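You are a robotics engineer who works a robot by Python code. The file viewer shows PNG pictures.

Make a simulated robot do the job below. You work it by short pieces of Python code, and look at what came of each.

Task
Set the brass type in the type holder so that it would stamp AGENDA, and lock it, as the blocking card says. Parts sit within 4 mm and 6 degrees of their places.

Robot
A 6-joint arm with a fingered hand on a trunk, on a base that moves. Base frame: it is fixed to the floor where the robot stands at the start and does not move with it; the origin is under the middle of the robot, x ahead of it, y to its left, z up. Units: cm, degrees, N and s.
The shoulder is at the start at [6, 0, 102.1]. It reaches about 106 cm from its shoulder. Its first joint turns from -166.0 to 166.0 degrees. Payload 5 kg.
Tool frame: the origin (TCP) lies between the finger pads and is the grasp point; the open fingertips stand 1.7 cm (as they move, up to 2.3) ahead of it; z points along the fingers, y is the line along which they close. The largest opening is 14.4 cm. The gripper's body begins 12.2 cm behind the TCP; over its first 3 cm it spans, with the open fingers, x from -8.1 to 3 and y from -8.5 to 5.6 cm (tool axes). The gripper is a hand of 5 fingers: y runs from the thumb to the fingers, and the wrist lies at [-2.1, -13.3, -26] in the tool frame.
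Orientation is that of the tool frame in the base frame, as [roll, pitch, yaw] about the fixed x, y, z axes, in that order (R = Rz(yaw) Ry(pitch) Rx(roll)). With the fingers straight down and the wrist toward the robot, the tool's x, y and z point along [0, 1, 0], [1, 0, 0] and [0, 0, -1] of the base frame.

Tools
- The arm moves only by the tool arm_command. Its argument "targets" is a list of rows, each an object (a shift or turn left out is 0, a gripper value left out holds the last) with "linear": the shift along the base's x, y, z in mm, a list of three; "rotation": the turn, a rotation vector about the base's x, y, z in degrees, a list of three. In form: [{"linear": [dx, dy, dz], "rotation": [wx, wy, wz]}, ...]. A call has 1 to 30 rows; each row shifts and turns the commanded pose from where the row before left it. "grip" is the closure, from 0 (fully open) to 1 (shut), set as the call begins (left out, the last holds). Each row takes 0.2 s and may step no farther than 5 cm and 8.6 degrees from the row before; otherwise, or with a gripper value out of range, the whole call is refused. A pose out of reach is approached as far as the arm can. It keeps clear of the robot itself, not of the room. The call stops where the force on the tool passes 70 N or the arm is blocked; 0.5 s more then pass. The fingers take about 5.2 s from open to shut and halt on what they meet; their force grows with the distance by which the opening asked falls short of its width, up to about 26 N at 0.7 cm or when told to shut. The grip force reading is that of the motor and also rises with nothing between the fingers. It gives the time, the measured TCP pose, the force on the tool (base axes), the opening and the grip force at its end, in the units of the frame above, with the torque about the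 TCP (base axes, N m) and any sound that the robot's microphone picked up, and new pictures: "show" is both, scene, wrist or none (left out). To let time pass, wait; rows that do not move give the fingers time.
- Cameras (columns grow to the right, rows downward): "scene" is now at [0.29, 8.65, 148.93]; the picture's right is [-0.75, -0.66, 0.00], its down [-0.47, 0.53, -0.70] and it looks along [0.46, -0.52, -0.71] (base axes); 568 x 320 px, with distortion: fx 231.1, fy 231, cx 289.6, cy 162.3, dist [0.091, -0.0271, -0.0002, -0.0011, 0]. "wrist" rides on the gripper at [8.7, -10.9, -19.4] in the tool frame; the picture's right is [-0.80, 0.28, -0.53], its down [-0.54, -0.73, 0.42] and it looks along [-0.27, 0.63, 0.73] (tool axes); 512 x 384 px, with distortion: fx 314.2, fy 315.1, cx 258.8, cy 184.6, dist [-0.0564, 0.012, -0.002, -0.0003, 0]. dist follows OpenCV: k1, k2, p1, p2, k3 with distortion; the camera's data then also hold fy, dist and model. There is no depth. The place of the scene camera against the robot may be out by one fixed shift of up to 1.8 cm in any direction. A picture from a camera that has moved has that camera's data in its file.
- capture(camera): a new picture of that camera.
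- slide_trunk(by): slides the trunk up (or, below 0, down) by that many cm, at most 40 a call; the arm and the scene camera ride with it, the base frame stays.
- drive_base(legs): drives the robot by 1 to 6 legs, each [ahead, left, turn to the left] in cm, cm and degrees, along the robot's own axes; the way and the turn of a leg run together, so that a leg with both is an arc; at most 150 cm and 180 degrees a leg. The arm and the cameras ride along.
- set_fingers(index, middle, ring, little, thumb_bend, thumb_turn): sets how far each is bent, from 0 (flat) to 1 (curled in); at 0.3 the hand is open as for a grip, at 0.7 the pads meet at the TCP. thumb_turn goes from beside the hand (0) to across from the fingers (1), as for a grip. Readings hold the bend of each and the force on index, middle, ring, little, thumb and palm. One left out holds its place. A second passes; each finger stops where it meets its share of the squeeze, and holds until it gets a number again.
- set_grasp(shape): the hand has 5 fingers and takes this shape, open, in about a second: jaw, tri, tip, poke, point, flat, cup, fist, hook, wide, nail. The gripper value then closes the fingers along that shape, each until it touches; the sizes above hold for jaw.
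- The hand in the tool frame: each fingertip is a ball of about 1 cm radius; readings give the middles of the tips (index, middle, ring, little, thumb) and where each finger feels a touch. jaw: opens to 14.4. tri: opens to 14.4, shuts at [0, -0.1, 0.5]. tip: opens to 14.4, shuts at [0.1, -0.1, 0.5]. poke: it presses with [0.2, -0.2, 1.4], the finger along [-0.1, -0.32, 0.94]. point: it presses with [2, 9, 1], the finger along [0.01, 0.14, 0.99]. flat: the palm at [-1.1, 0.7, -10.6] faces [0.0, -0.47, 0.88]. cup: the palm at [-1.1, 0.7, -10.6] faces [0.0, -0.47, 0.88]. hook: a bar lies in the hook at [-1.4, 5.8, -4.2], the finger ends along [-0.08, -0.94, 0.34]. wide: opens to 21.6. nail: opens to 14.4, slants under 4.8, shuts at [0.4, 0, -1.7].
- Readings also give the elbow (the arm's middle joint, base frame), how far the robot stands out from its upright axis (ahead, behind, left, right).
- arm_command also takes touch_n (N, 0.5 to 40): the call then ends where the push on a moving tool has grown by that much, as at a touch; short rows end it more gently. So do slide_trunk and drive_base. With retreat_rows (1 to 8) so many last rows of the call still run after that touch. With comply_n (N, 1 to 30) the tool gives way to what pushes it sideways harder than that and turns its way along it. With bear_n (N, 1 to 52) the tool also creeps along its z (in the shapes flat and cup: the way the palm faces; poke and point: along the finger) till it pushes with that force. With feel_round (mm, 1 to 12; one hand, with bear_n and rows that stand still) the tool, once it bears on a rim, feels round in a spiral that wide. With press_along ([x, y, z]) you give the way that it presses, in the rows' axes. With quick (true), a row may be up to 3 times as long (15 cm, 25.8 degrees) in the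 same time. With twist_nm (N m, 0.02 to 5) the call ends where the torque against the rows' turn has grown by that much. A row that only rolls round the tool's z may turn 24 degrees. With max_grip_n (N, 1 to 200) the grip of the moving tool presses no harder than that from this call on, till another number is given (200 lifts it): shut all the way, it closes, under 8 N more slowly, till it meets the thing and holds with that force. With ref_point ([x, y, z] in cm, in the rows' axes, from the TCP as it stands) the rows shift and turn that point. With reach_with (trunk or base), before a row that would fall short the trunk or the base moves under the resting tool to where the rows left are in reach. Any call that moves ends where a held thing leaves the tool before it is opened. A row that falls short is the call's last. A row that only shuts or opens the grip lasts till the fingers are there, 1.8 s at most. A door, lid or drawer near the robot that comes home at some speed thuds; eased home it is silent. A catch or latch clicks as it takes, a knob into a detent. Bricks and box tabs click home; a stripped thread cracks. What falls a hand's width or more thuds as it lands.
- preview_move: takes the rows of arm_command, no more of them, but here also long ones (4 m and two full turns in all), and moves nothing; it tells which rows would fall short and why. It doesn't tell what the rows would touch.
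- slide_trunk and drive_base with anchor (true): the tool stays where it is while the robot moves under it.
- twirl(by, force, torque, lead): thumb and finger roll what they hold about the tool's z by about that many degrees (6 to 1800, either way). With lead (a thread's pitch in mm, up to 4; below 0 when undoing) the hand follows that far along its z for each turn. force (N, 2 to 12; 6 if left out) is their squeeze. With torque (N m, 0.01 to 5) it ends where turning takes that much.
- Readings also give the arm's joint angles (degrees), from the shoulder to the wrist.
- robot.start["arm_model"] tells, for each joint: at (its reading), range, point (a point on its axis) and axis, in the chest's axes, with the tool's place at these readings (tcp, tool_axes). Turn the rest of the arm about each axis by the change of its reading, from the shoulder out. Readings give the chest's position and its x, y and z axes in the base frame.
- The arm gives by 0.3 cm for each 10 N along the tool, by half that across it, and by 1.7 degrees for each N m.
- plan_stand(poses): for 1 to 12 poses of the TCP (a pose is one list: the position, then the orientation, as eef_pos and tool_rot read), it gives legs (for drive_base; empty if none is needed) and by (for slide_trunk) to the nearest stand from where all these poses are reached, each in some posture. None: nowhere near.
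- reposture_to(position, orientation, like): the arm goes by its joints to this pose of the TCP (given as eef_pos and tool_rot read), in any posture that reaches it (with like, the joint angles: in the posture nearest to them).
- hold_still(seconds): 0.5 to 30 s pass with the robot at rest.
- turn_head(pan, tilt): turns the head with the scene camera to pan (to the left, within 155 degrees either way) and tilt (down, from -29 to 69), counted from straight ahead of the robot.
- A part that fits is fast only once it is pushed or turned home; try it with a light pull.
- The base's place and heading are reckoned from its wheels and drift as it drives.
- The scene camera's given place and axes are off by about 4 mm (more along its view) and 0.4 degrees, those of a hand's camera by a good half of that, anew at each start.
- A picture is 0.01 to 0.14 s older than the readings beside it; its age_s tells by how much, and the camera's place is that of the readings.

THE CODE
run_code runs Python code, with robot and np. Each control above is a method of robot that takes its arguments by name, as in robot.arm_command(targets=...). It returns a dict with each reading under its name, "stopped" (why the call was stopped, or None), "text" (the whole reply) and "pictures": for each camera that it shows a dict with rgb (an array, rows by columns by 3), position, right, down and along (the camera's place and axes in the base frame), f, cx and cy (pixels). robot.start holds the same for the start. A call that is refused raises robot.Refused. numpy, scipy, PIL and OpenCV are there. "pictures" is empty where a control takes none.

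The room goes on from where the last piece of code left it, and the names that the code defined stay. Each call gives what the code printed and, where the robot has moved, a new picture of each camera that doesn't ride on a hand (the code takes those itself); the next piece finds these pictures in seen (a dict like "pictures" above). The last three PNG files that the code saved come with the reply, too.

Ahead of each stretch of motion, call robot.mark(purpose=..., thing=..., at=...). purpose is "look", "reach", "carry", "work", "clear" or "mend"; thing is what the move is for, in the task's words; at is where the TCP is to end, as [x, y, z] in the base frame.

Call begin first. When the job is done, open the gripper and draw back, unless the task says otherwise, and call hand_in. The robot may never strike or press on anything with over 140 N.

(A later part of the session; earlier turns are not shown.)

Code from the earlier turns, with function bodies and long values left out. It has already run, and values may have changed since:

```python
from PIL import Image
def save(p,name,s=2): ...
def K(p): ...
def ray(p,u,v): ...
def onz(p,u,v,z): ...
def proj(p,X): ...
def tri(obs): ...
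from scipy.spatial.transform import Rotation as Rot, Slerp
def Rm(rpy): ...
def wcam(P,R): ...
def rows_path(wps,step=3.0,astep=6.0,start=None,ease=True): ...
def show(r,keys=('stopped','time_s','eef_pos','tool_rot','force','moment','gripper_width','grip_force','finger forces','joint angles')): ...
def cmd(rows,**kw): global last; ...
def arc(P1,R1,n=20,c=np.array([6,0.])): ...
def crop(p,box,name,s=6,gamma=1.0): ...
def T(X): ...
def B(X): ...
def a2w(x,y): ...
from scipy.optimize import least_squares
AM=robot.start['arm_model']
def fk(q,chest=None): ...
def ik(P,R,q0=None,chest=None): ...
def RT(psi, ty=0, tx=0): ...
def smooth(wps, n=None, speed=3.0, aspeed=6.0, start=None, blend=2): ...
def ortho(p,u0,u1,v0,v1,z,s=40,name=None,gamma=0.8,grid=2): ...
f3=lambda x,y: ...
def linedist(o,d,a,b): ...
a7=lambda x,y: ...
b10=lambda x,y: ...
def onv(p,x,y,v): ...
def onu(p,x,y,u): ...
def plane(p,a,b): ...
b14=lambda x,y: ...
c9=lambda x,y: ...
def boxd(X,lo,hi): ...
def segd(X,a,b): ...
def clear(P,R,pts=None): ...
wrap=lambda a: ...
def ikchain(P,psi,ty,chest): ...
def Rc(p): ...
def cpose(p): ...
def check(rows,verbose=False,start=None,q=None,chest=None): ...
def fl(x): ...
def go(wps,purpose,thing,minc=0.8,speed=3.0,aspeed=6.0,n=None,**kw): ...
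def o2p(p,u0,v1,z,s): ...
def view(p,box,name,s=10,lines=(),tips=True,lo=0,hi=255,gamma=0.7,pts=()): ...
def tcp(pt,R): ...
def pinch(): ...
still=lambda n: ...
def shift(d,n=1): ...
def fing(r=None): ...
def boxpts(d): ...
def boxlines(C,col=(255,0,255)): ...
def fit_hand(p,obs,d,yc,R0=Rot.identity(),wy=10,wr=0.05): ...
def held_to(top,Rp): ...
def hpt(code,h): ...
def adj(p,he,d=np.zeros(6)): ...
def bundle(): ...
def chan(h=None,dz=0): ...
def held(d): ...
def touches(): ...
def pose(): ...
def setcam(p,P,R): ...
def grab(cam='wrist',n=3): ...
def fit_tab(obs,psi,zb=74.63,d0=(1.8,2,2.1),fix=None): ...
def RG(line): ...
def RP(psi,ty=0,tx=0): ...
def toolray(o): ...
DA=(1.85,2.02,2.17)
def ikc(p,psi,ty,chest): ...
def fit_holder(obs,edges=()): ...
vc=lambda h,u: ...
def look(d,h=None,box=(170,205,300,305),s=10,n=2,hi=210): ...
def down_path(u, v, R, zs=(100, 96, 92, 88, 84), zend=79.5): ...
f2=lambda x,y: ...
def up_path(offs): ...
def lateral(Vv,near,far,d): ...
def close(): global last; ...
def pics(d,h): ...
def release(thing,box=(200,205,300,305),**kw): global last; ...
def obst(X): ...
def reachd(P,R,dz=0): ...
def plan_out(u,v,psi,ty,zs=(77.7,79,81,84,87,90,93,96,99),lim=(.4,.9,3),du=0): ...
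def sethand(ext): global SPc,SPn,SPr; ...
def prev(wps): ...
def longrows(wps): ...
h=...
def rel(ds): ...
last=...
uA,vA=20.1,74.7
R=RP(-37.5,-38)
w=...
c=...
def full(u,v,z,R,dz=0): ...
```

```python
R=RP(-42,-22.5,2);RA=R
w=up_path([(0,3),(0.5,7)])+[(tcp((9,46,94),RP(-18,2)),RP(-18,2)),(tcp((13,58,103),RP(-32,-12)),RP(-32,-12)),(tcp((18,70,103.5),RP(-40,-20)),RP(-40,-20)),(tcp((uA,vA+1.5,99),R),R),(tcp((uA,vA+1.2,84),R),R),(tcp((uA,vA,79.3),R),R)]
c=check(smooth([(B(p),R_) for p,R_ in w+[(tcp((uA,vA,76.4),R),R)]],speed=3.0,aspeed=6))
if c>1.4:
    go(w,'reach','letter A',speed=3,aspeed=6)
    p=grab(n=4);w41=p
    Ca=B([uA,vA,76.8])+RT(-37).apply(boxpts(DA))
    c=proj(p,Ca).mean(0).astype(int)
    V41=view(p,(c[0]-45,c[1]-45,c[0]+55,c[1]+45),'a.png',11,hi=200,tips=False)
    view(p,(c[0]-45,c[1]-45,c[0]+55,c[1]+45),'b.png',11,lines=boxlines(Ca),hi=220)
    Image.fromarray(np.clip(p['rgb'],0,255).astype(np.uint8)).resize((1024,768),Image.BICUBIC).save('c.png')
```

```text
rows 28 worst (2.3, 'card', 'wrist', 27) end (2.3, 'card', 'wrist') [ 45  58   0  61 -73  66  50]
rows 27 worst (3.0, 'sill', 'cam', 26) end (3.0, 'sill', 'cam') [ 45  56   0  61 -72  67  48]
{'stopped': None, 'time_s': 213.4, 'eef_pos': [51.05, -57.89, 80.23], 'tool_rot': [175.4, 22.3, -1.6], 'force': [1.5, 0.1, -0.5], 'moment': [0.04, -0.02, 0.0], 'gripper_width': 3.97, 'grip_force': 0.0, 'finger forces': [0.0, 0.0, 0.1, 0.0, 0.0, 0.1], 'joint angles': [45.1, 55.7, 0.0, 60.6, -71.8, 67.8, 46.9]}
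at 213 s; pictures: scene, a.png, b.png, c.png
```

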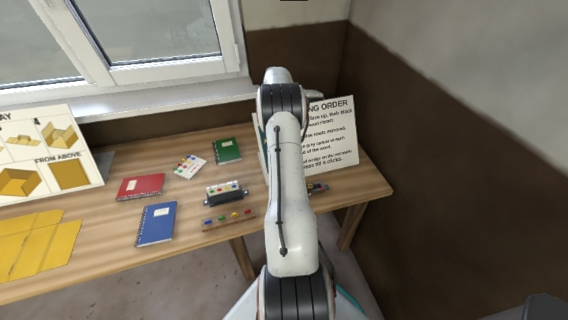

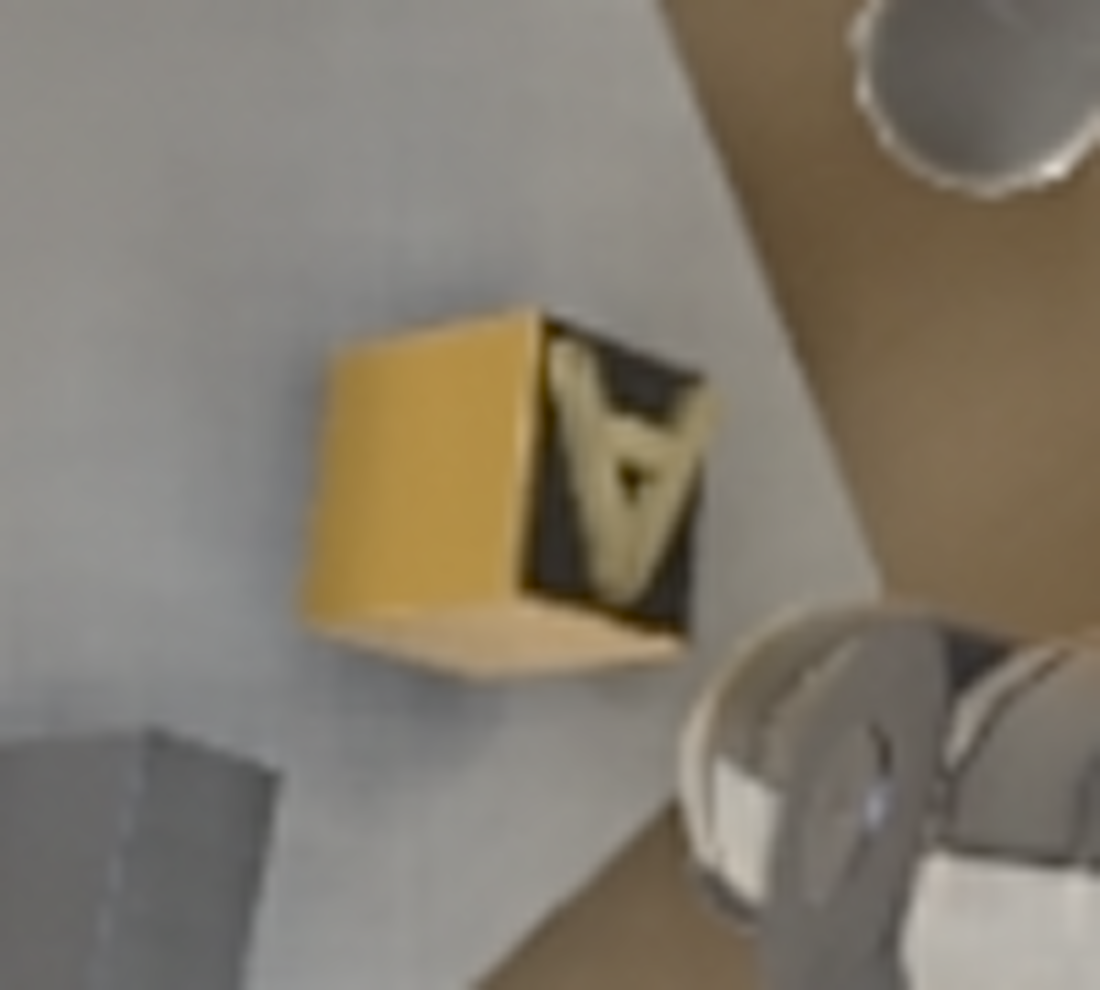

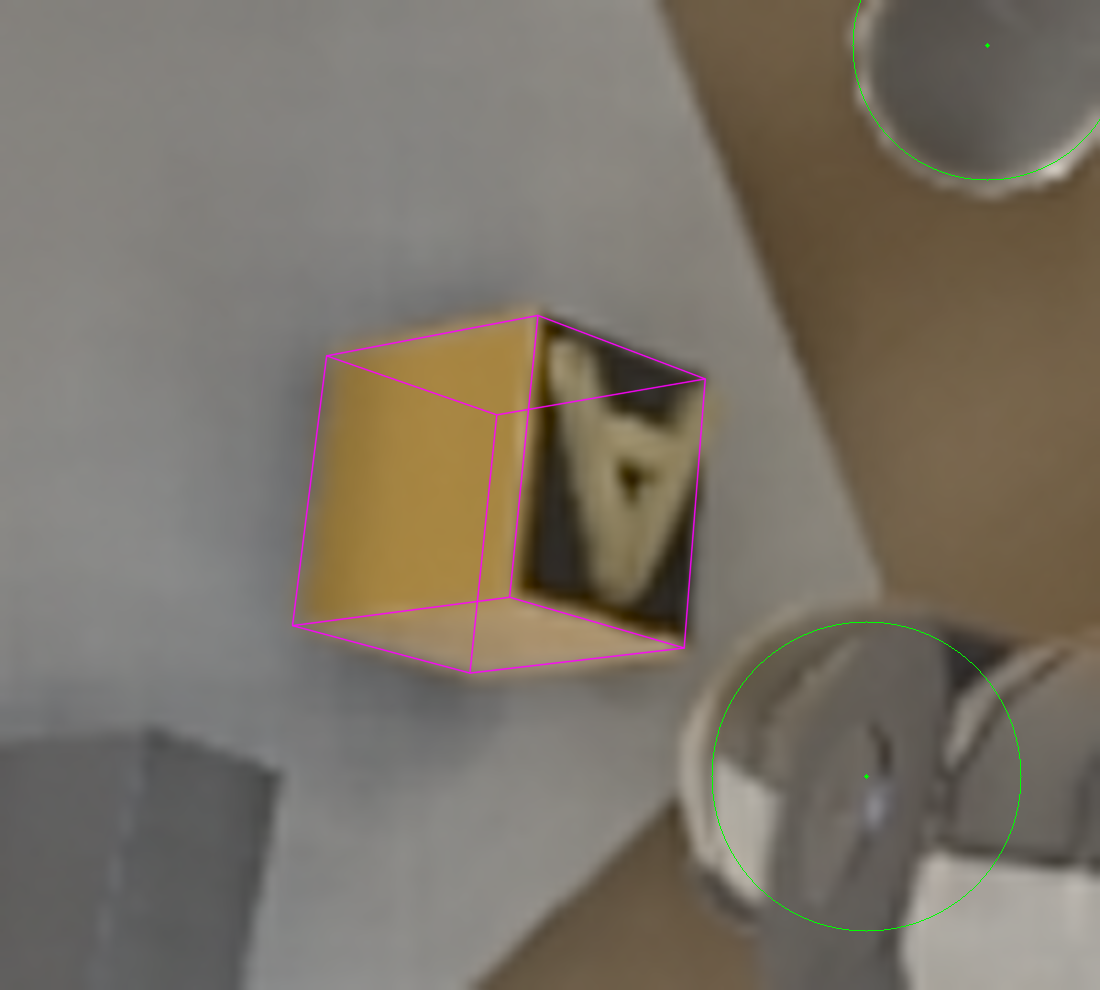

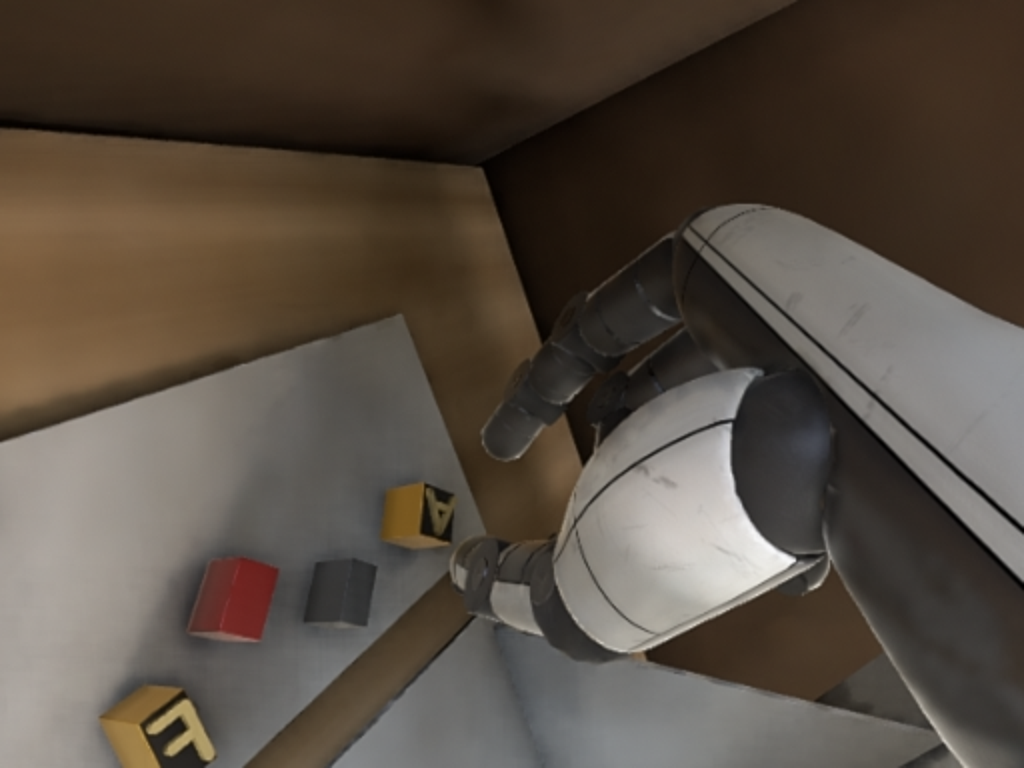

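```python
xa=fit_tab({0:V41(535,308),1:V41(708,376),2:V41(686,645),3:V41(513,597),4:V41(333,354),7:V41(302,628),6:V41(480,680)},-37,d0=DA,fix=(2,2,5))
VS=view(w41,(85,270,195,330),'c.png',12,hi=170,tips=False)
uA,vA=xa[:2]
r=go([(tcp((uA,vA,78.3),RA),RA),(tcp((uA,vA,76.48),RA),RA)],'reach','letter A',speed=.7,aspeed=2.5,touch_n=4)
print(pinch());touches()
if last['stopped'] is None:
    close()
p=grab(n=4);w42=p
V42=view(p,(200,205,300,305),'b.png',11,hi=210,tips=False)
```

```text
u,v,psi,w,l,h [ 20.19  74.67 -36.69   1.88   2.07   2.12] rms 0.25
rows 7 worst (2.3, 'card', 'wrist', 6) end (2.3, 'card', 'wrist') [ 45  58   0  62 -73  65  51]
{'stopped': None, 'time_s': 215.3, 'eef_pos': [51.02, -57.85, 76.88], 'tool_rot': [175.0, 22.1, -1.4], 'force': [0.0, -0.3, 0.2], 'moment': [-0.01, 0.0, 0.0], 'gripper_width': 3.97, 'grip_force': 0.1, 'finger forces': [0.0, 0.0, 0.0, 0.0, 0.0, 0.0], 'joint angles': [45.1, 57.6, 0.0, 61.9, -72.9, 64.9, 51.0]}
[20.13 74.65 76.34]
touch at []
t 216.6 w 2.34 gf 4.7 [0.68, 0.97, 0.97, 0.97, 0.65, 1.0] [4.7, 0.1, 0.0, 0.0, 4.7, 0.0] [0.88, 1.62, 0.41] [-1.41, -1.42, -7.49] [-0.05, -2.24, 0.42] [[0.57, 0.81, 0.52], None, None, None, [0.19, -1.32, 0.34]]
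touch at [[20.81, 75.17, 76.35], None, None, None, [19.18, 73.74, 76.49]]
at 217 s; pictures: scene, c.png, b.png
```

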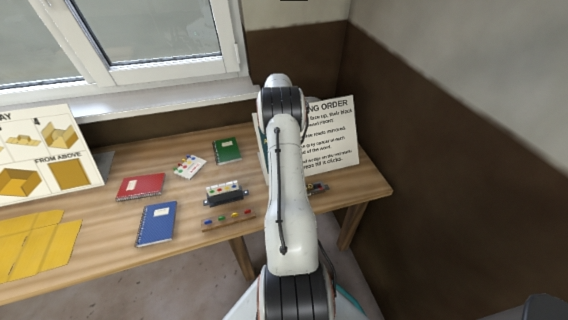

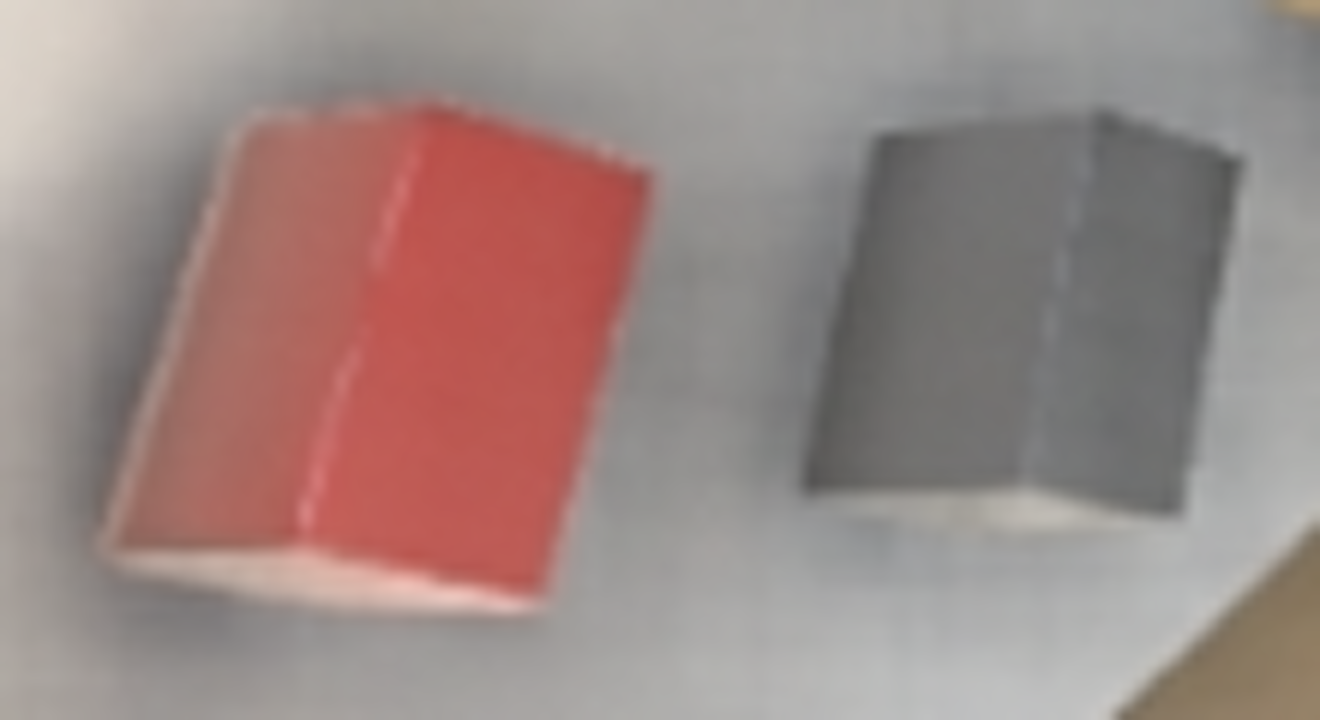

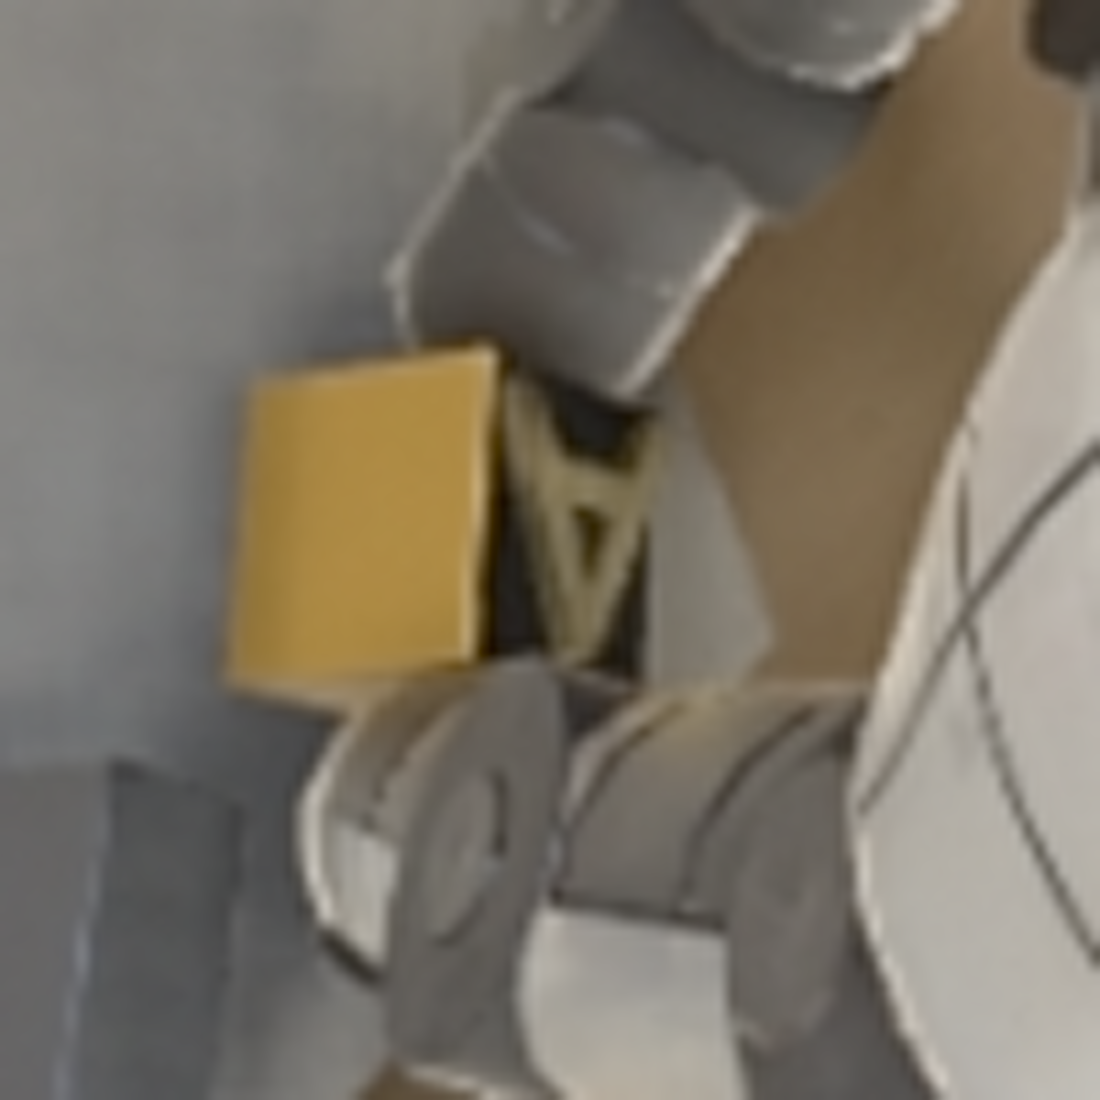

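```python
xs=fit_tab({0:VS(1100,110),1:VS(1245,160),2:VS(1183,518),3:VS(1025,485),4:VS(873,135),7:VS(803,493)},-40,d0=(1.2,2.02,1.9),fix=(.5,2,.5))
xw=fit_tab({0:VS(425,100),1:VS(657,172),2:VS(547,600),3:VS(303,545),4:VS(240,122),7:VS(103,555)},-42,d0=(1.35,2.02,1.8),fix=(.5,2,.5))
ob={0:V42(493,346),1:V42(657,410),3:V42(472,657),4:V42(250,384),7:V42(224,685),2:V42(644,700)}
x=fit_tab(ob,-39,d0=DA,fix=(5,5,5))
hp,hR,C=fit_hand(w42,ob,DA,-0.27,pose()[1].inv()*RT(x[2]),wr=0.1);print(T(C).round(2))
view(w42,(200,205,300,305),'b.png',11,hi=210,tips=False,lines=boxlines(C))
uT=11.65-3.73+0.2+0.93
R=pose()[1]
def Rz_(a): return Rot.from_euler('z',a,degrees=True)
wA=up_path([(0,3),(1.2,7.5),(1.5,15),(1.2,22)])+[(tcp((18,70,103.5),Rz_(-22)*R),Rz_(-22)*R),(tcp((13,58,103),Rz_(-65)*R),Rz_(-65)*R),held_to((uT+1,44,97),RT(-155)),held_to((uT,41.75,86),RT(-180)),held_to((uT,41.75,79.9),RT(-180))]
rows=smooth([(B(p),R_) for p,R_ in wA+[held_to((uT,41.75,77.8),RT(-180))]],speed=3.3,aspeed=7.5)
check(rows,verbose=True);print(robot.preview_move(targets=longrows(wA+[held_to((uT,41.75,77.8),RT(-180))]))['text'][:300])
```

```text
u,v,psi,w,l,h [ 15.42  73.91 -40.5    1.15   2.03   1.98] rms 0.14
u,v,psi,w,l,h [ 11.89  75.72 -41.65   1.37   2.1    1.74] rms 0.21
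u,v,psi,w,l,h [ 20.17  74.48 -36.1    1.88   2.08   2.16] rms 0.32
in hand [ 0.31 -0.25 -0.19 -2.64 -0.08 -0.45] res [-0.2  0.1  0.  -0.1  0.1 -0.1 -0.2  0.2 -0.1 -0.4  0.2  0.3  0.  -0.3
 -0.  -0. ]
[[19.68 75.92 77.04]
 [21.2  74.87 77.07]
 [20.05 73.21 77.  ]
 [18.53 74.26 76.97]
 [19.75 75.97 74.87]
 [21.28 74.91 74.9 ]
 [20.13 73.25 74.83]
 [18.61 74.31 74.8 ]]
0 [20.3 74.4 78.1] [ 45  56   0  62 -73  66  50] 0.0 (2.8, 'card', 'wrist')
1 [20.3 74.6 80.5] [ 45  55   0  62 -72  67  47] 0.0 (3.1, 'sill', 'cam')
2 [20.3 75.4 83.7] [ 45  54   0  58 -71  70  43] 0.0 (4.4, 'sill', 'cam')
3 [20.3 75.7 86.9] [ 45  53   0  56 -70  73  38] 0.0 (6.0, 'card', 'curl')
4 [20.3 75.8 90.1] [ 45  52   0  53 -70  76  34] 0.0 (6.3, 'card', 'curl')
5 [20.3 75.9 93.3] [ 45  51   0  50 -70  79  30] 0.0 (6.5, 'card', 'thumb')
6 [20.3 75.7 96.6] [ 45  50   0  48 -70  83  26] 0.0 (6.9, 'card', 'thumb')
7 [20.1 75.1 99.4] [ 45  50   0  44 -71  88  23] 0.0 (6.7, 'card', 'tip')
8 [ 19.3  73.2 101.1] [ 44  50   0  41 -76  98  22] 0.0 (5.6, 'card', 'tip')
9 [ 18.6  71.2 102.9] [ 44  51   0  36 -81 109  20] 0.0 (5.3, 'card', 'load')
10 [ 17.8  69.2 104.1] [ 43  52   0  32 -87 119  18] 0.0 (4.9, 'card', 'load')
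11 [ 16.9  67.2 104. ] [ 43  52   0  33 -92 128  18] 0.0 (3.9, 'card', 'load')
12 [ 16.   65.1 104. ] [ 43  52   0  34 -97 136  18] 0.0 (3.5, 'card', 'load')
13 [ 15.2  63.1 103.9] [  44   51    0   35 -102  145   17] 0.0 (4.0, 'card', 'load')
14 [ 14.3  61.  103.8] [  44   50    0   37 -108  154   15] 0.0 (5.1, 'card', 'load')
15 [ 13.4  59.  103.7] [  45   48    0   41 -116  166   11] 0.0 (6.5, 'card', 'load')
16 [ 12.7  57.  103.3] [  46   45    0   46 -126  180    5] 0.2 (7.6, 'card', 'tip')
17 [ 12.3  55.1 102.4] [  48   43    0   51 -121  180   13] 0.5 (8.2, 'card', 'thumb')
18 [ 11.9  53.2 101.5] [  49   40    0   56 -117  180   20] 0.7 (8.7, 'card', 'thumb')
19 [ 11.4  51.4 100.6] [  51   38    0   61 -112  180   27] 0.6 (9.5, 'card', 'thumb')
20 [11.  49.5 99.7] [  53   37    0   65 -107  180   34] 0.3 (10.1, 'card', 'thumb')
21 [10.6 47.6 98.8] [  55   35    0   69 -111  188   32] 0.0 (11.0, 'card', 'thumb')
22 [10.2 45.8 97.9] [  58   32    0   74 -116  198   29] 0.0 (12.2, 'card', 'thumb')
23 [ 9.8 43.9 97. ] [  60   29    0   79 -119  206   27] 0.0 (11.5, 'rwall', 'cam')
24 [ 9.4 43.2 94.1] [  62   29    0   84 -123  215   25] 0.0 (10.3, 'rwall', 'cam')
25 [ 9.1 42.6 90.9] [  64   30    0   88 -126  224   23] 0.0 (9.3, 'rwall', 'cam')
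26 [ 8.8 42.  87.7] [  66   30    0   92 -128  233   21] 0.0 (8.6, 'rwall', 'cam')
27 [ 8.6 41.6 84.6] [  67   32    0   94 -130  240   19] 0.0 (8.4, 'rwall', 'cam')
28 [ 8.6 41.6 81.3] [  67   35    0   95 -133  245   16] 0.0 (6.8, 'card', 'tip')
29 [ 8.6 41.6 78.9] [  67   37    0   95 -135  249   13] 0.0 (5.4, 'card', 'tip')
30 [ 8.6 41.6 77.8] [  67   38    0   95 -136  250   12] 0.0 (4.8, 'card', 'tip')
rows 31 worst (2.8, 'card', 'wrist', 0) end (4.8, 'card', 'tip') [  67   38    0   95 -136  250   12]
would fall short: row 6, 7 (row 6: joint 5 at its end (1 is at the shoulder); short by 0.7 cm and 3.0 degrees; another posture of the arm reaches the last pose; with reach_with the robot looks for a place from which the rows are in reach)
fingertips at the last pose, as now bent (base frame): [[28.5
at 217 s; pictures: scene, b.png
```

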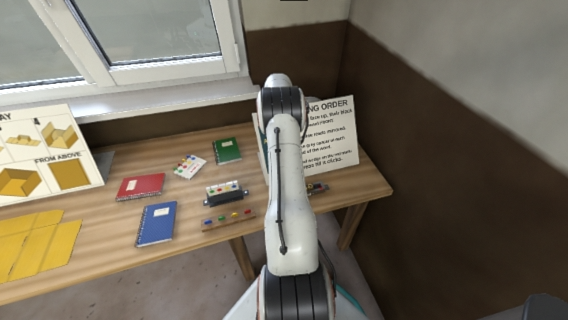

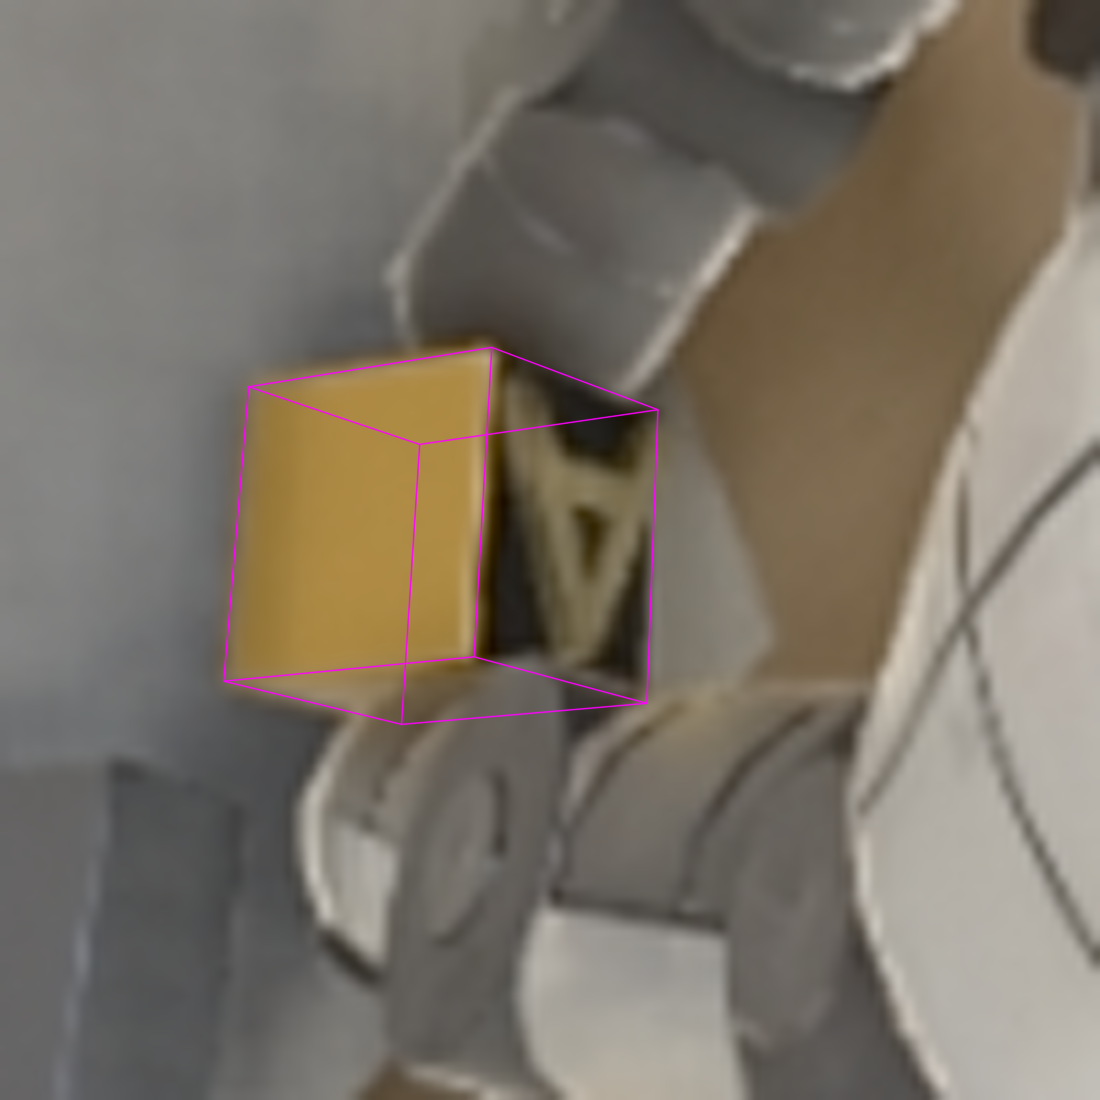

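```python
for dz in (-10,-5,0,5,10,15):
    o=[]
    for z in (77.8,80,86,97):
        p_,R_=held_to((uT,41.75,z),RT(-180));q,e=ik(B(p_)-[0,0,dz],R_,np.array([67,38,0,95,44,110,-168.]),None);o.append(q.round().astype(int).tolist())
    print(dz,o)
for ty in (5,0,-5,-10,-15,-20,-25):
    R_=RP(-180,ty);q,e=ik(B(tcp((10.5,41.75,77.5),R_)),R_,np.array([67,38,0,95,44,110,192.]),None);R2=RP(0,ty);q2,e=ik(B(tcp((10.5,41.75,77.5),R2)),R2,np.array([73,5,0,145,87,21,-111.]),None);print(ty,q.round(),q2.round())
```

```text
-10 [[67, 29, 0, 93, -127, 234, -337], [67, 28, 0, 92, -124, 230, -334], [67, 24, 0, 89, -114, 217, -324], [67, 18, 0, 82, -79, 180, -287]]
-5 [[67, 33, 0, 95, -30, 117, -242], [67, 32, 0, 94, -130, 239, -341], [67, 27, 0, 92, -123, 228, -333], [67, 22, 0, 83, -63, 163, -272]]
0 [[67, 38, 0, 95, -136, 250, -348], [67, 36, 0, 95, -134, 247, -346], [67, 31, 0, 94, -129, 237, -339], [67, 24, 0, 88, -48, 146, -258]]
5 [[67, 43, 0, 95, -139, 257, -352], [67, 41, 0, 95, -137, 254, -350], [67, 35, 0, 95, -133, 246, -345], [67, 26, 0, 91, -121, 226, -331]]
10 [[67, 49, 0, 93, -141, 262, -355], [67, 46, 0, 94, -140, 260, -353], [67, 40, 0, 95, -137, 253, -349], [67, 30, 0, 93, -127, 236, -338]]
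15 [[67, 55, 0, 91, -143, 267, -357], [67, 52, 0, 92, -142, 265, -356], [67, 45, 0, 94, -140, 259, -353], [67, 34, 0, 95, -30, 116, -241]]
5 [ 55.  33.   0. 101. -38.  99. 149.] [  77.    7.    0.  142.   83.   24. -117.]
0 [ 57.  34.   0.  99. -37. 102. 142.] [  74.    4.    0.  144.   99.   19. -130.]
-5 [ 59.  36.   0.  97. -36. 105. 136.] [  71.    3.    0.  147.  122.   15. -152.]
-10 [ 61.  37.   0.  94. -36. 109. 129.] [  67.    2.    0.  149.  152.   15. -181.]
-15 [  63.   39.    0.   92. -142.  247.   17.] [  64.    1.    0.  151.  177.   19. -207.]
-20 [  65.   42.    0.   89. -138.  243.   15.] [  59.    2.    0.  153.  192.   25. -224.]
-25 [  66.   44.    0.   86. -133.  238.   14.] [ 55.   3.   0. 154.  36. -32. -38.]
at 217 s; pictures: none, as the robot has not moved
```

```python
RNG=np.array(AM['range']);idx=[0,1,3,4,5,6]
def ikb(P,R,q0):
    def f(x):
        q=np.zeros(7);q[idx]=x;p,r,_=fk(q,None)
        return np.r_[p-P,(r*R.inv()).as_rotvec()*30]
    s=least_squares(f,np.clip(np.array(q0,float)[idx],RNG[idx,0]+.1,RNG[idx,1]-.1),bounds=(RNG[idx,0],RNG[idx,1]),max_nfev=80);q=np.zeros(7);q[idx]=s.x
    return q,np.linalg.norm(s.fun)
for z in (77.8,80,86,92,97,103):
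    p_,R_=held_to((uT,41.75,z),RT(-180));S=set()
    for j5 in(-120,-40,40,120):
        for j6 in(-110,110):
            for j7 in(-120,0,120):
                q,e=ikb(B(p_),R_,[67,38,0,95,j5,j6,j7])
                if e<.05:S.add(tuple(q.round().astype(int).tolist()))
    print(z,S)
# how far can the turn go at each place, staying in the present posture
for pt in [(18,70,103.5),(13,58,103),(10,50,98),(9,45,92),(9,43,86),(9,42,82)]:
    q=np.array([45,50,0,44,-71,88,23.]);o=[]
    for a in (-40,-60,-80,-100,-120,-140,-160,-180):
        p_,R_=held_to(pt,RT(a));q,e=ikb(B(p_),R_,q);o.append((a,q[4:].round().astype(int).tolist(),round(float(e),1),clear(B(p_),R_,fk(q,None)[2])[0]))
    print(pt);print('   ',o)
```

```text
77.8 {(67, 38, 0, 95, -26, 110, 122), (67, 38, 0, 95, -136, -110, 12)}
80 {(67, 36, 0, 95, -134, -113, 14), (67, 36, 0, 95, -28, 113, 120)}
86 {(67, 31, 0, 94, -129, -123, 21), (67, 31, 0, 94, -33, 122, 116)}
92 {(67, 26, 0, 91, -121, -134, 29), (67, 26, 0, 91, -40, 134, 110)}
97 {(67, 24, 0, 88, -48, 146, 102), (67, 24, 0, 88, -112, -146, 39)}
103 set()
(18, 70, 103.5)
    [(-40, [-71, 92, 23], 0.0, 4.7), (-60, [-91, 128, 8], 0.0, 4.6), (-80, [-105, 147, 7], 3.7, 1.7), (-100, [-114, 164, 10], 7.2, -0.1), (-120, [-103, 164, 32], 10.6, 0.4), (-140, [-88, 164, 54], 13.0, 0.6), (-160, [-72, 164, 77], 13.5, 2.4), (-180, [-56, 164, 99], 12.1, -0.6)]
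(13, 58, 103)
    [(-40, [-71, 83, 37], 0.0, 6.1), (-60, [-77, 105, 39], 0.0, 7.0), (-80, [-86, 128, 36], 0.0, 7.2), (-100, [-109, 164, 18], 0.0, 7.1), (-120, [-99, 164, 37], 3.9, 6.5), (-140, [-87, 164, 56], 6.4, 6.1), (-160, [-73, 164, 75], 7.1, 5.9), (-180, [-59, 164, 95], 5.8, 4.4)]
(10, 50, 98)
    [(-40, [-71, 77, 49], 0.0, 9.9), (-60, [-73, 95, 53], 0.0, 10.7), (-80, [-75, 113, 55], 0.0, 10.9), (-100, [-79, 131, 55], 0.0, 10.1), (-120, [-84, 151, 54], 0.0, 9.2), (-140, [-86, 164, 57], 0.7, 9.0), (-160, [-73, 164, 74], 1.4, 9.3), (-180, [-61, 164, 91], 0.3, 7.4)]
(9, 45, 92)
    [(-40, [-73, 70, 60], 0.0, 10.5), (-60, [-71, 86, 64], 0.0, 9.2), (-80, [-70, 102, 67], 0.0, 7.4), (-100, [-69, 116, 70], 0.0, 7.0), (-120, [-67, 129, 74], 0.0, 7.1), (-140, [-63, 138, 81], 0.0, 7.9), (-160, [-55, 141, 92], 0.0, 10.0), (-180, [-41, 137, 109], 0.0, 8.4)]
(9, 43, 86)
    [(-40, [-76, 63, 72], 0.0, 8.8), (-60, [-71, 78, 74], 0.0, 6.8), (-80, [-67, 92, 77], 0.0, 3.6), (-100, [-63, 105, 80], 0.0, 2.2), (-120, [-60, 116, 84], 0.0, 2.5), (-140, [-54, 124, 91], 0.0, 4.7), (-160, [-45, 126, 102], 0.0, 8.3), (-180, [-33, 124, 116], 0.0, 8.4)]
(9, 42, 82)
    [(-40, [-79, 59, 80], 0.0, 7.3), (-60, [-71, 73, 81], 0.0, 5.4), (-80, [-66, 87, 83], 0.0, 2.1), (-100, [-61, 99, 85], 0.0, 0.6), (-120, [-56, 109, 90], 0.0, 1.0), (-140, [-50, 116, 96], 0.0, 3.3), (-160, [-41, 118, 106], 0.0, 6.8), (-180, [-30, 116, 119], 0.0, 7.0)]
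at 217 s; pictures: none, as the robot has not moved
```

```python
def route(uT,zend): return [held_to((17,70,104),RT(-46)),held_to((13,58,103.3),RT(-76)),held_to((10.8,50,98),RT(-108)),held_to((uT+.3,44.5,92),RT(-144)),held_to((uT,42,86),RT(-174)),held_to((uT,41.75,83),RT(-180)),held_to((uT,41.75,zend),RT(-180))]
wA=up_path([(0,3),(1.2,7.5),(1.5,15),(1.2,22)])+route(uT,79.9)
rows=smooth([(B(p),R_) for p,R_ in wA],speed=3.4,aspeed=7.9)
c=check(rows,verbose=True)
if len(rows)<=30:
    r=go(wA,'carry','letter A',speed=3.4,aspeed=7.9,minc=1.8)
    fing()
    h[:3]=[4.2,41.8,-0.1]
    p,VA,VB=pics(DA,h);w43=p
```

```text
0 [20.3 74.4 78.2] [ 45  56   0  62 -73  66  50] 0.0 (2.8, 'card', 'wrist')
1 [20.3 74.6 80.7] [ 45  55   0  62 -72  67  47] 0.0 (3.2, 'sill', 'cam')
2 [20.3 75.5 83.9] [ 45  54   0  58 -71  71  42] 0.0 (4.5, 'sill', 'cam')
3 [20.3 75.7 87.3] [ 45  53   0  55 -70  74  38] 0.0 (6.0, 'card', 'curl')
4 [20.3 75.9 90.6] [ 45  52   0  53 -70  77  34] 0.0 (6.3, 'card', 'thumb')
5 [20.3 75.8 94. ] [ 45  51   0  50 -70  80  29] 0.0 (6.7, 'card', 'thumb')
6 [20.3 75.7 97.3] [ 45  50   0  47 -70  84  25] 0.0 (7.1, 'card', 'thumb')
7 [ 19.7  74.4 100. ] [ 45  48   0  46 -71  89  23] 0.0 (6.1, 'card', 'tip')
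8 [ 18.5  72.  102.1] [ 44  45   0  47 -73  95  22] 0.0 (5.1, 'card', 'tip')
9 [ 17.3  69.5 103.9] [ 43  43   0  48 -76 102  22] 0.0 (4.9, 'card', 'load')
10 [ 16.2  66.4 103.8] [ 43  40   0  53 -79 108  27] 0.0 (3.4, 'card', 'load')
11 [ 15.1  63.2 103.6] [ 43  37   0  58 -81 114  31] 0.0 (3.6, 'card', 'load')
12 [ 14.   60.  103.4] [ 43  35   0  62 -83 120  34] 0.0 (5.5, 'card', 'load')
13 [ 13.1  57.1 102.9] [ 43  33   0  66 -84 125  38] 0.0 (7.6, 'card', 'load')
14 [ 12.5  55.2 101.6] [ 44  33   0  68 -85 130  41] 0.0 (8.5, 'card', 'load')
15 [ 11.9  53.2 100.3] [ 45  33   0  70 -84 134  45] 0.0 (9.2, 'card', 'thumb')
16 [11.3 51.2 99. ] [ 47  32   0  72 -83 137  50] 0.0 (9.3, 'card', 'thumb')
17 [10.7 49.4 97.8] [ 48  31   0  75 -81 139  55] 0.0 (9.6, 'card', 'thumb')
18 [10.3 48.2 96.4] [ 50  32   0  76 -78 141  60] 0.0 (9.6, 'card', 'thumb')
19 [10.  47.  95.1] [ 52  32   0  78 -75 142  66] 0.0 (9.6, 'card', 'thumb')
20 [ 9.6 45.9 93.8] [ 54  32   0  80 -70 141  72] 0.0 (9.0, 'card', 'cam')
21 [ 9.2 44.7 92.5] [ 56  31   0  83 -65 140  79] 0.0 (8.5, 'card', 'cam')
22 [ 9.  43.8 91.1] [ 58  31   0  85 -59 137  87] 0.0 (8.6, 'card', 'cam')
23 [ 8.9 43.2 89.5] [ 60  32   0  87 -52 134  94] 0.0 (9.4, 'card', 'cam')
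24 [ 8.8 42.6 88. ] [ 62  32   0  89 -46 130 102] 0.0 (9.6, 'card', 'thumb')
25 [ 8.7 42.  86.4] [ 65  32   0  92 -39 125 110] 0.0 (9.3, 'card', 'tip')
26 [ 8.6 41.7 83.6] [ 67  33   0  94 -32 119 117] 0.0 (8.0, 'card', 'tip')
27 [ 8.6 41.6 81. ] [ 67  35   0  95 -29 115 120] 0.0 (6.6, 'card', 'tip')
28 [ 8.6 41.6 79.9] [ 67  36   0  95 -28 113 120] 0.0 (6.0, 'card', 'tip')
rows 29 worst (2.8, 'card', 'wrist', 0) end (6.0, 'card', 'tip') [ 67  36   0  95 -28 113 120]
rows 29 worst (2.8, 'card', 'wrist', 0) end (6.0, 'card', 'tip') [ 67  36   0  95 -28 113 120]
{'stopped': None, 'time_s': 223.4, 'eef_pos': [30.01, -30.12, 79.84], 'tool_rot': [177.1, 22.0, -145.9], 'force': [0.1, 0.2, -1.2], 'moment': [0.01, 0.01, 0.0], 'gripper_width': 2.28, 'grip_force': 6.4, 'finger forces': [6.6, 0.1, 0.0, 0.0, 6.6, 0.1], 'joint angles': [67.1, 36.6, 0.0, 94.1, -28.6, 113.9, 119.9]}
t 223.4 w 2.28 gf 6.4 [0.67, 0.97, 0.97, 0.97, 0.65, 1.0] [6.6, 0.1, 0.0, 0.0, 6.6, 0.1] [0.95, 1.72, 0.5] [-1.41, -1.42, -7.49] [-0.08, -1.96, 0.46] [[0.63, 1.04, 0.46], None, None, None, [0.22, -1.11, 0.3]]
at 223 s; pictures: scene, c.png, a.png, b.png
```

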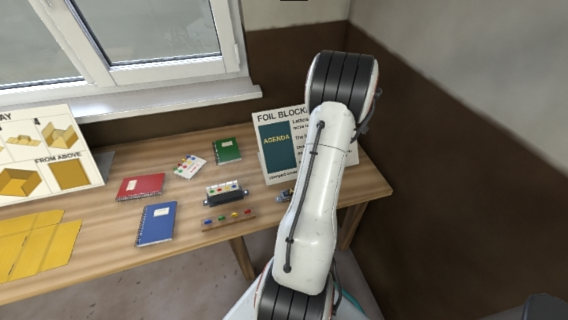

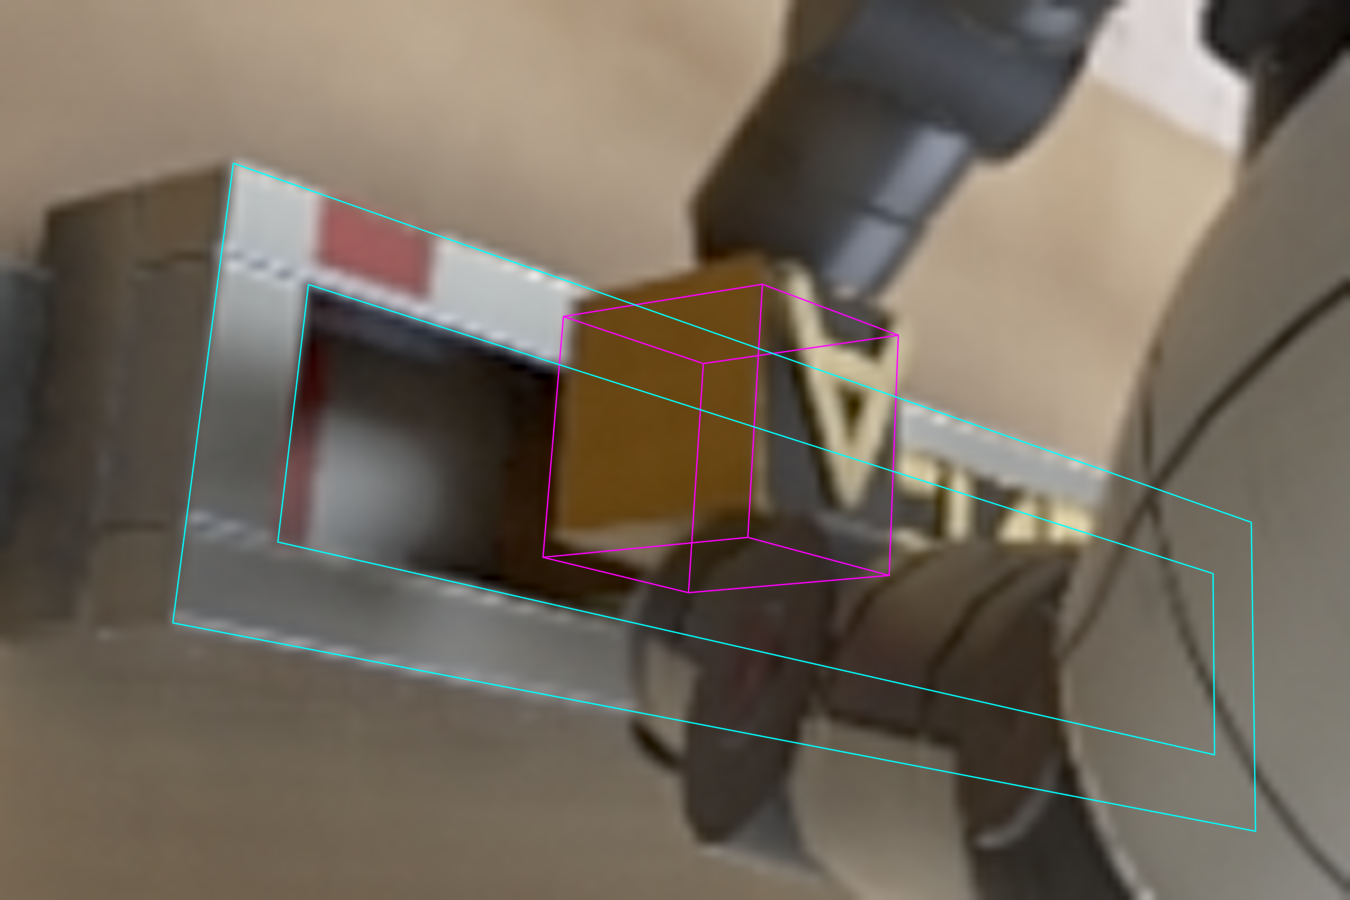

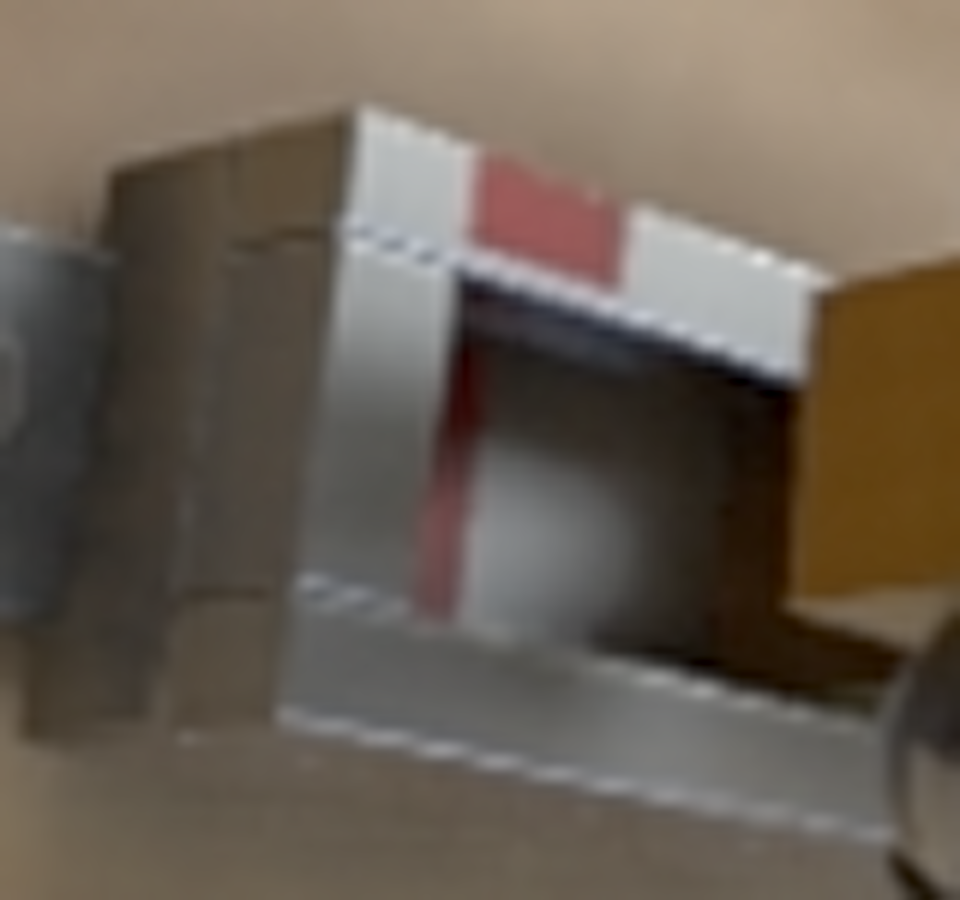

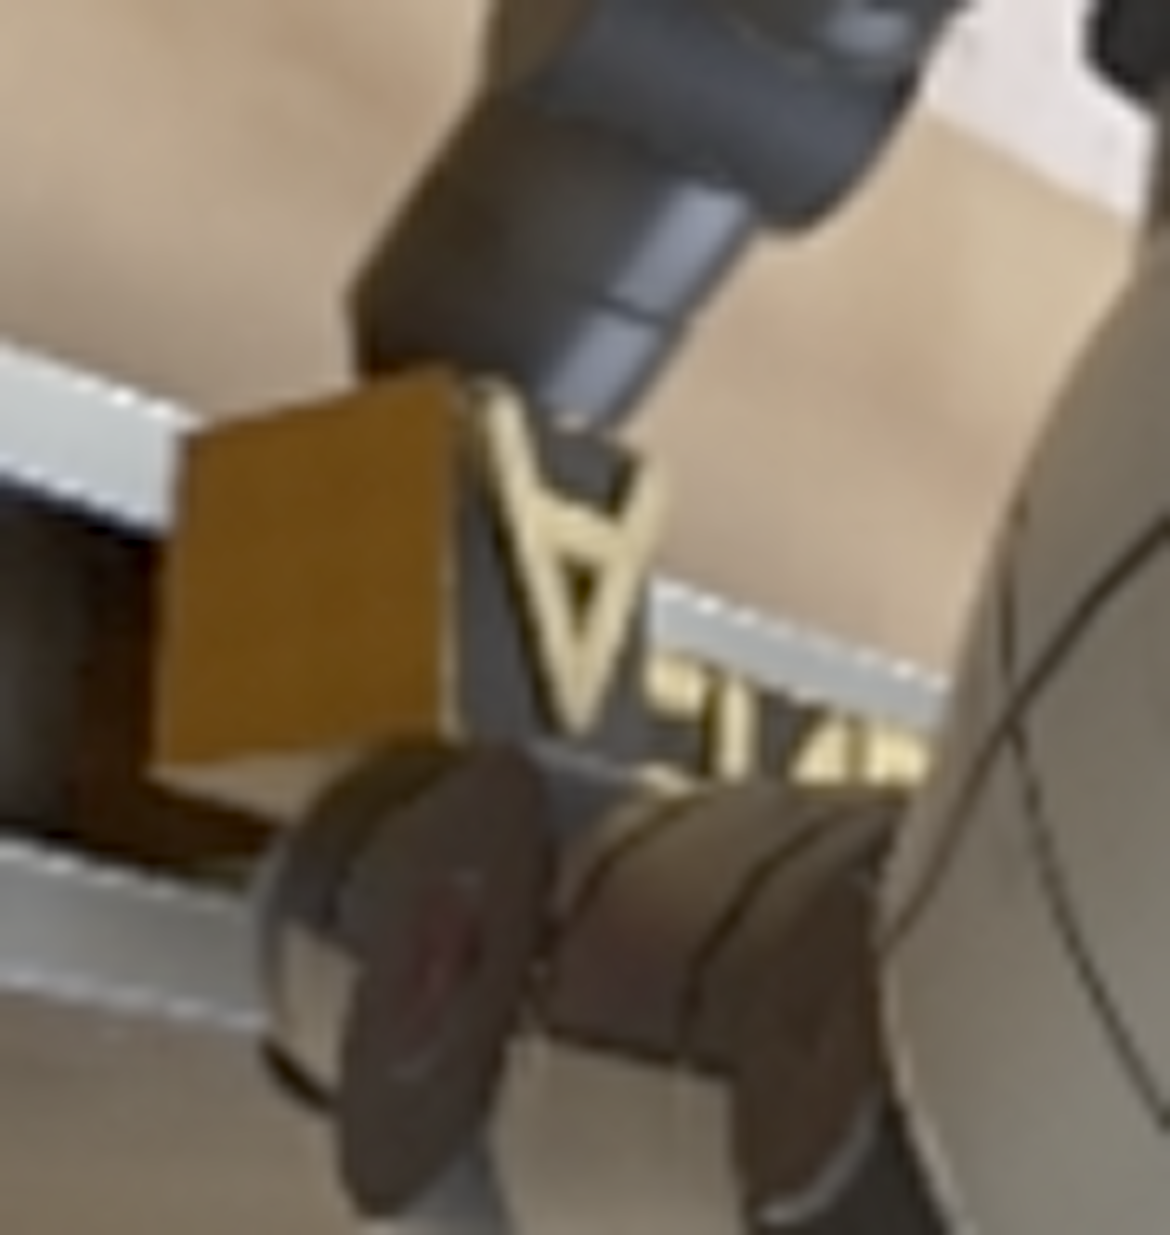

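```python
h=fit_holder([('RoNot',VA(360,103)),('RiNit',VA(460,272)),('RiFit',VA(412,620)),('RoFot',VA(277,718)),('RoNob',VA(110,175)),('RoFob',VA(22,738))],
 [('Not',VB(900,672)),('Not',VA(800,268)),('Nit',VA(780,390)),('Fit',VA(820,708)),('Fot',VA(860,838))])
print('Rend',hpt('RiNit',h).round(2),'G foot',T(onz(*VA(728,400),75.2)).round(2),T(onz(*VA(715,650),75.2)).round(2),'red',T(onz(*VA(618,290),76.38)).round(2),T(onz(*VA(470,243),76.38)).round(2),T(onz(*VA(470,500),75.2)).round(2))
for n_,o in dict(Not=VA(800,268),Nit=VA(780,390),Fit=VA(820,708),Fot=VA(860,838)).items(): print(n_,T(onz(*o,76.38)).round(2))
hR0=hR
ob={0:VB(455,365),1:VB(650,440),3:VB(450,738),4:VB(180,437),7:VB(150,770),2:VB(643,780)}
for d in ((1.88,2.08,2.16),DA):
    hp,hR,C=fit_hand(w43,ob,d,-0.035,hR0,wr=0.05);print(T(C).round(2)[4:],T(C).mean(0).round(2), (RT(-180).inv()*pose()[1]*hR).as_rotvec(degrees=True).round(1))
view(w43,(210,215,290,290),'b.png',14,hi=200,tips=False,lines=boxlines(C)+chan(h))
ortho(w43,6,11,39.5,44,79.9,220,'c.png',gamma=.6,grid=1)
```

```text
holder [ 4.21 41.84 -0.34] rms 0.4 LiNit [-3.24 40.81 76.38] LiFit [-3.22 42.95 76.38]
Rend [11.65 40.73 76.38] G foot [ 7.95 40.61 75.2 ] [ 7.87 42.37 75.2 ] red [10.26 40.51 76.38] [11.58 40.52 76.38] [10.28 41.78 75.2 ]
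Not [ 8.56 39.94 76.38]
Nit [ 8.66 40.83 76.38]
Fit [ 8.02 42.87 76.38]
Fot [ 7.52 43.66 76.38]
in hand [ 0.31  0.04 -0.14  1.6  -0.59 -1.12] res [ 0.  -0.   0.2 -0.1 -0.3 -0.2 -0.7 -0.9  0.1  0.7  0.6  0.8  0.5  0.1
 -0.  -0.1]
[[ 9.96 40.58 77.77]
 [ 8.08 40.57 77.77]
 [ 8.06 42.65 77.83]
 [ 9.94 42.66 77.83]] [ 9.01 41.58 78.88] [ 1.7  0.  -0.4]
in hand [ 0.33  0.01 -0.2   0.84 -0.77 -1.35] res [ 0.1  0.4  0.2  0.1 -0.3 -0.4 -0.7 -0.6  0.2  0.3  0.5  0.3  0.2  0.
 -0.  -0.1]
[[ 9.99 40.61 77.81]
 [ 8.14 40.59 77.82]
 [ 8.11 42.6  77.86]
 [ 9.96 42.63 77.85]] [ 9.06 41.59 78.92] [ 1.2 -0.4 -0.9]
at 223 s; pictures: b.png, c.png
```

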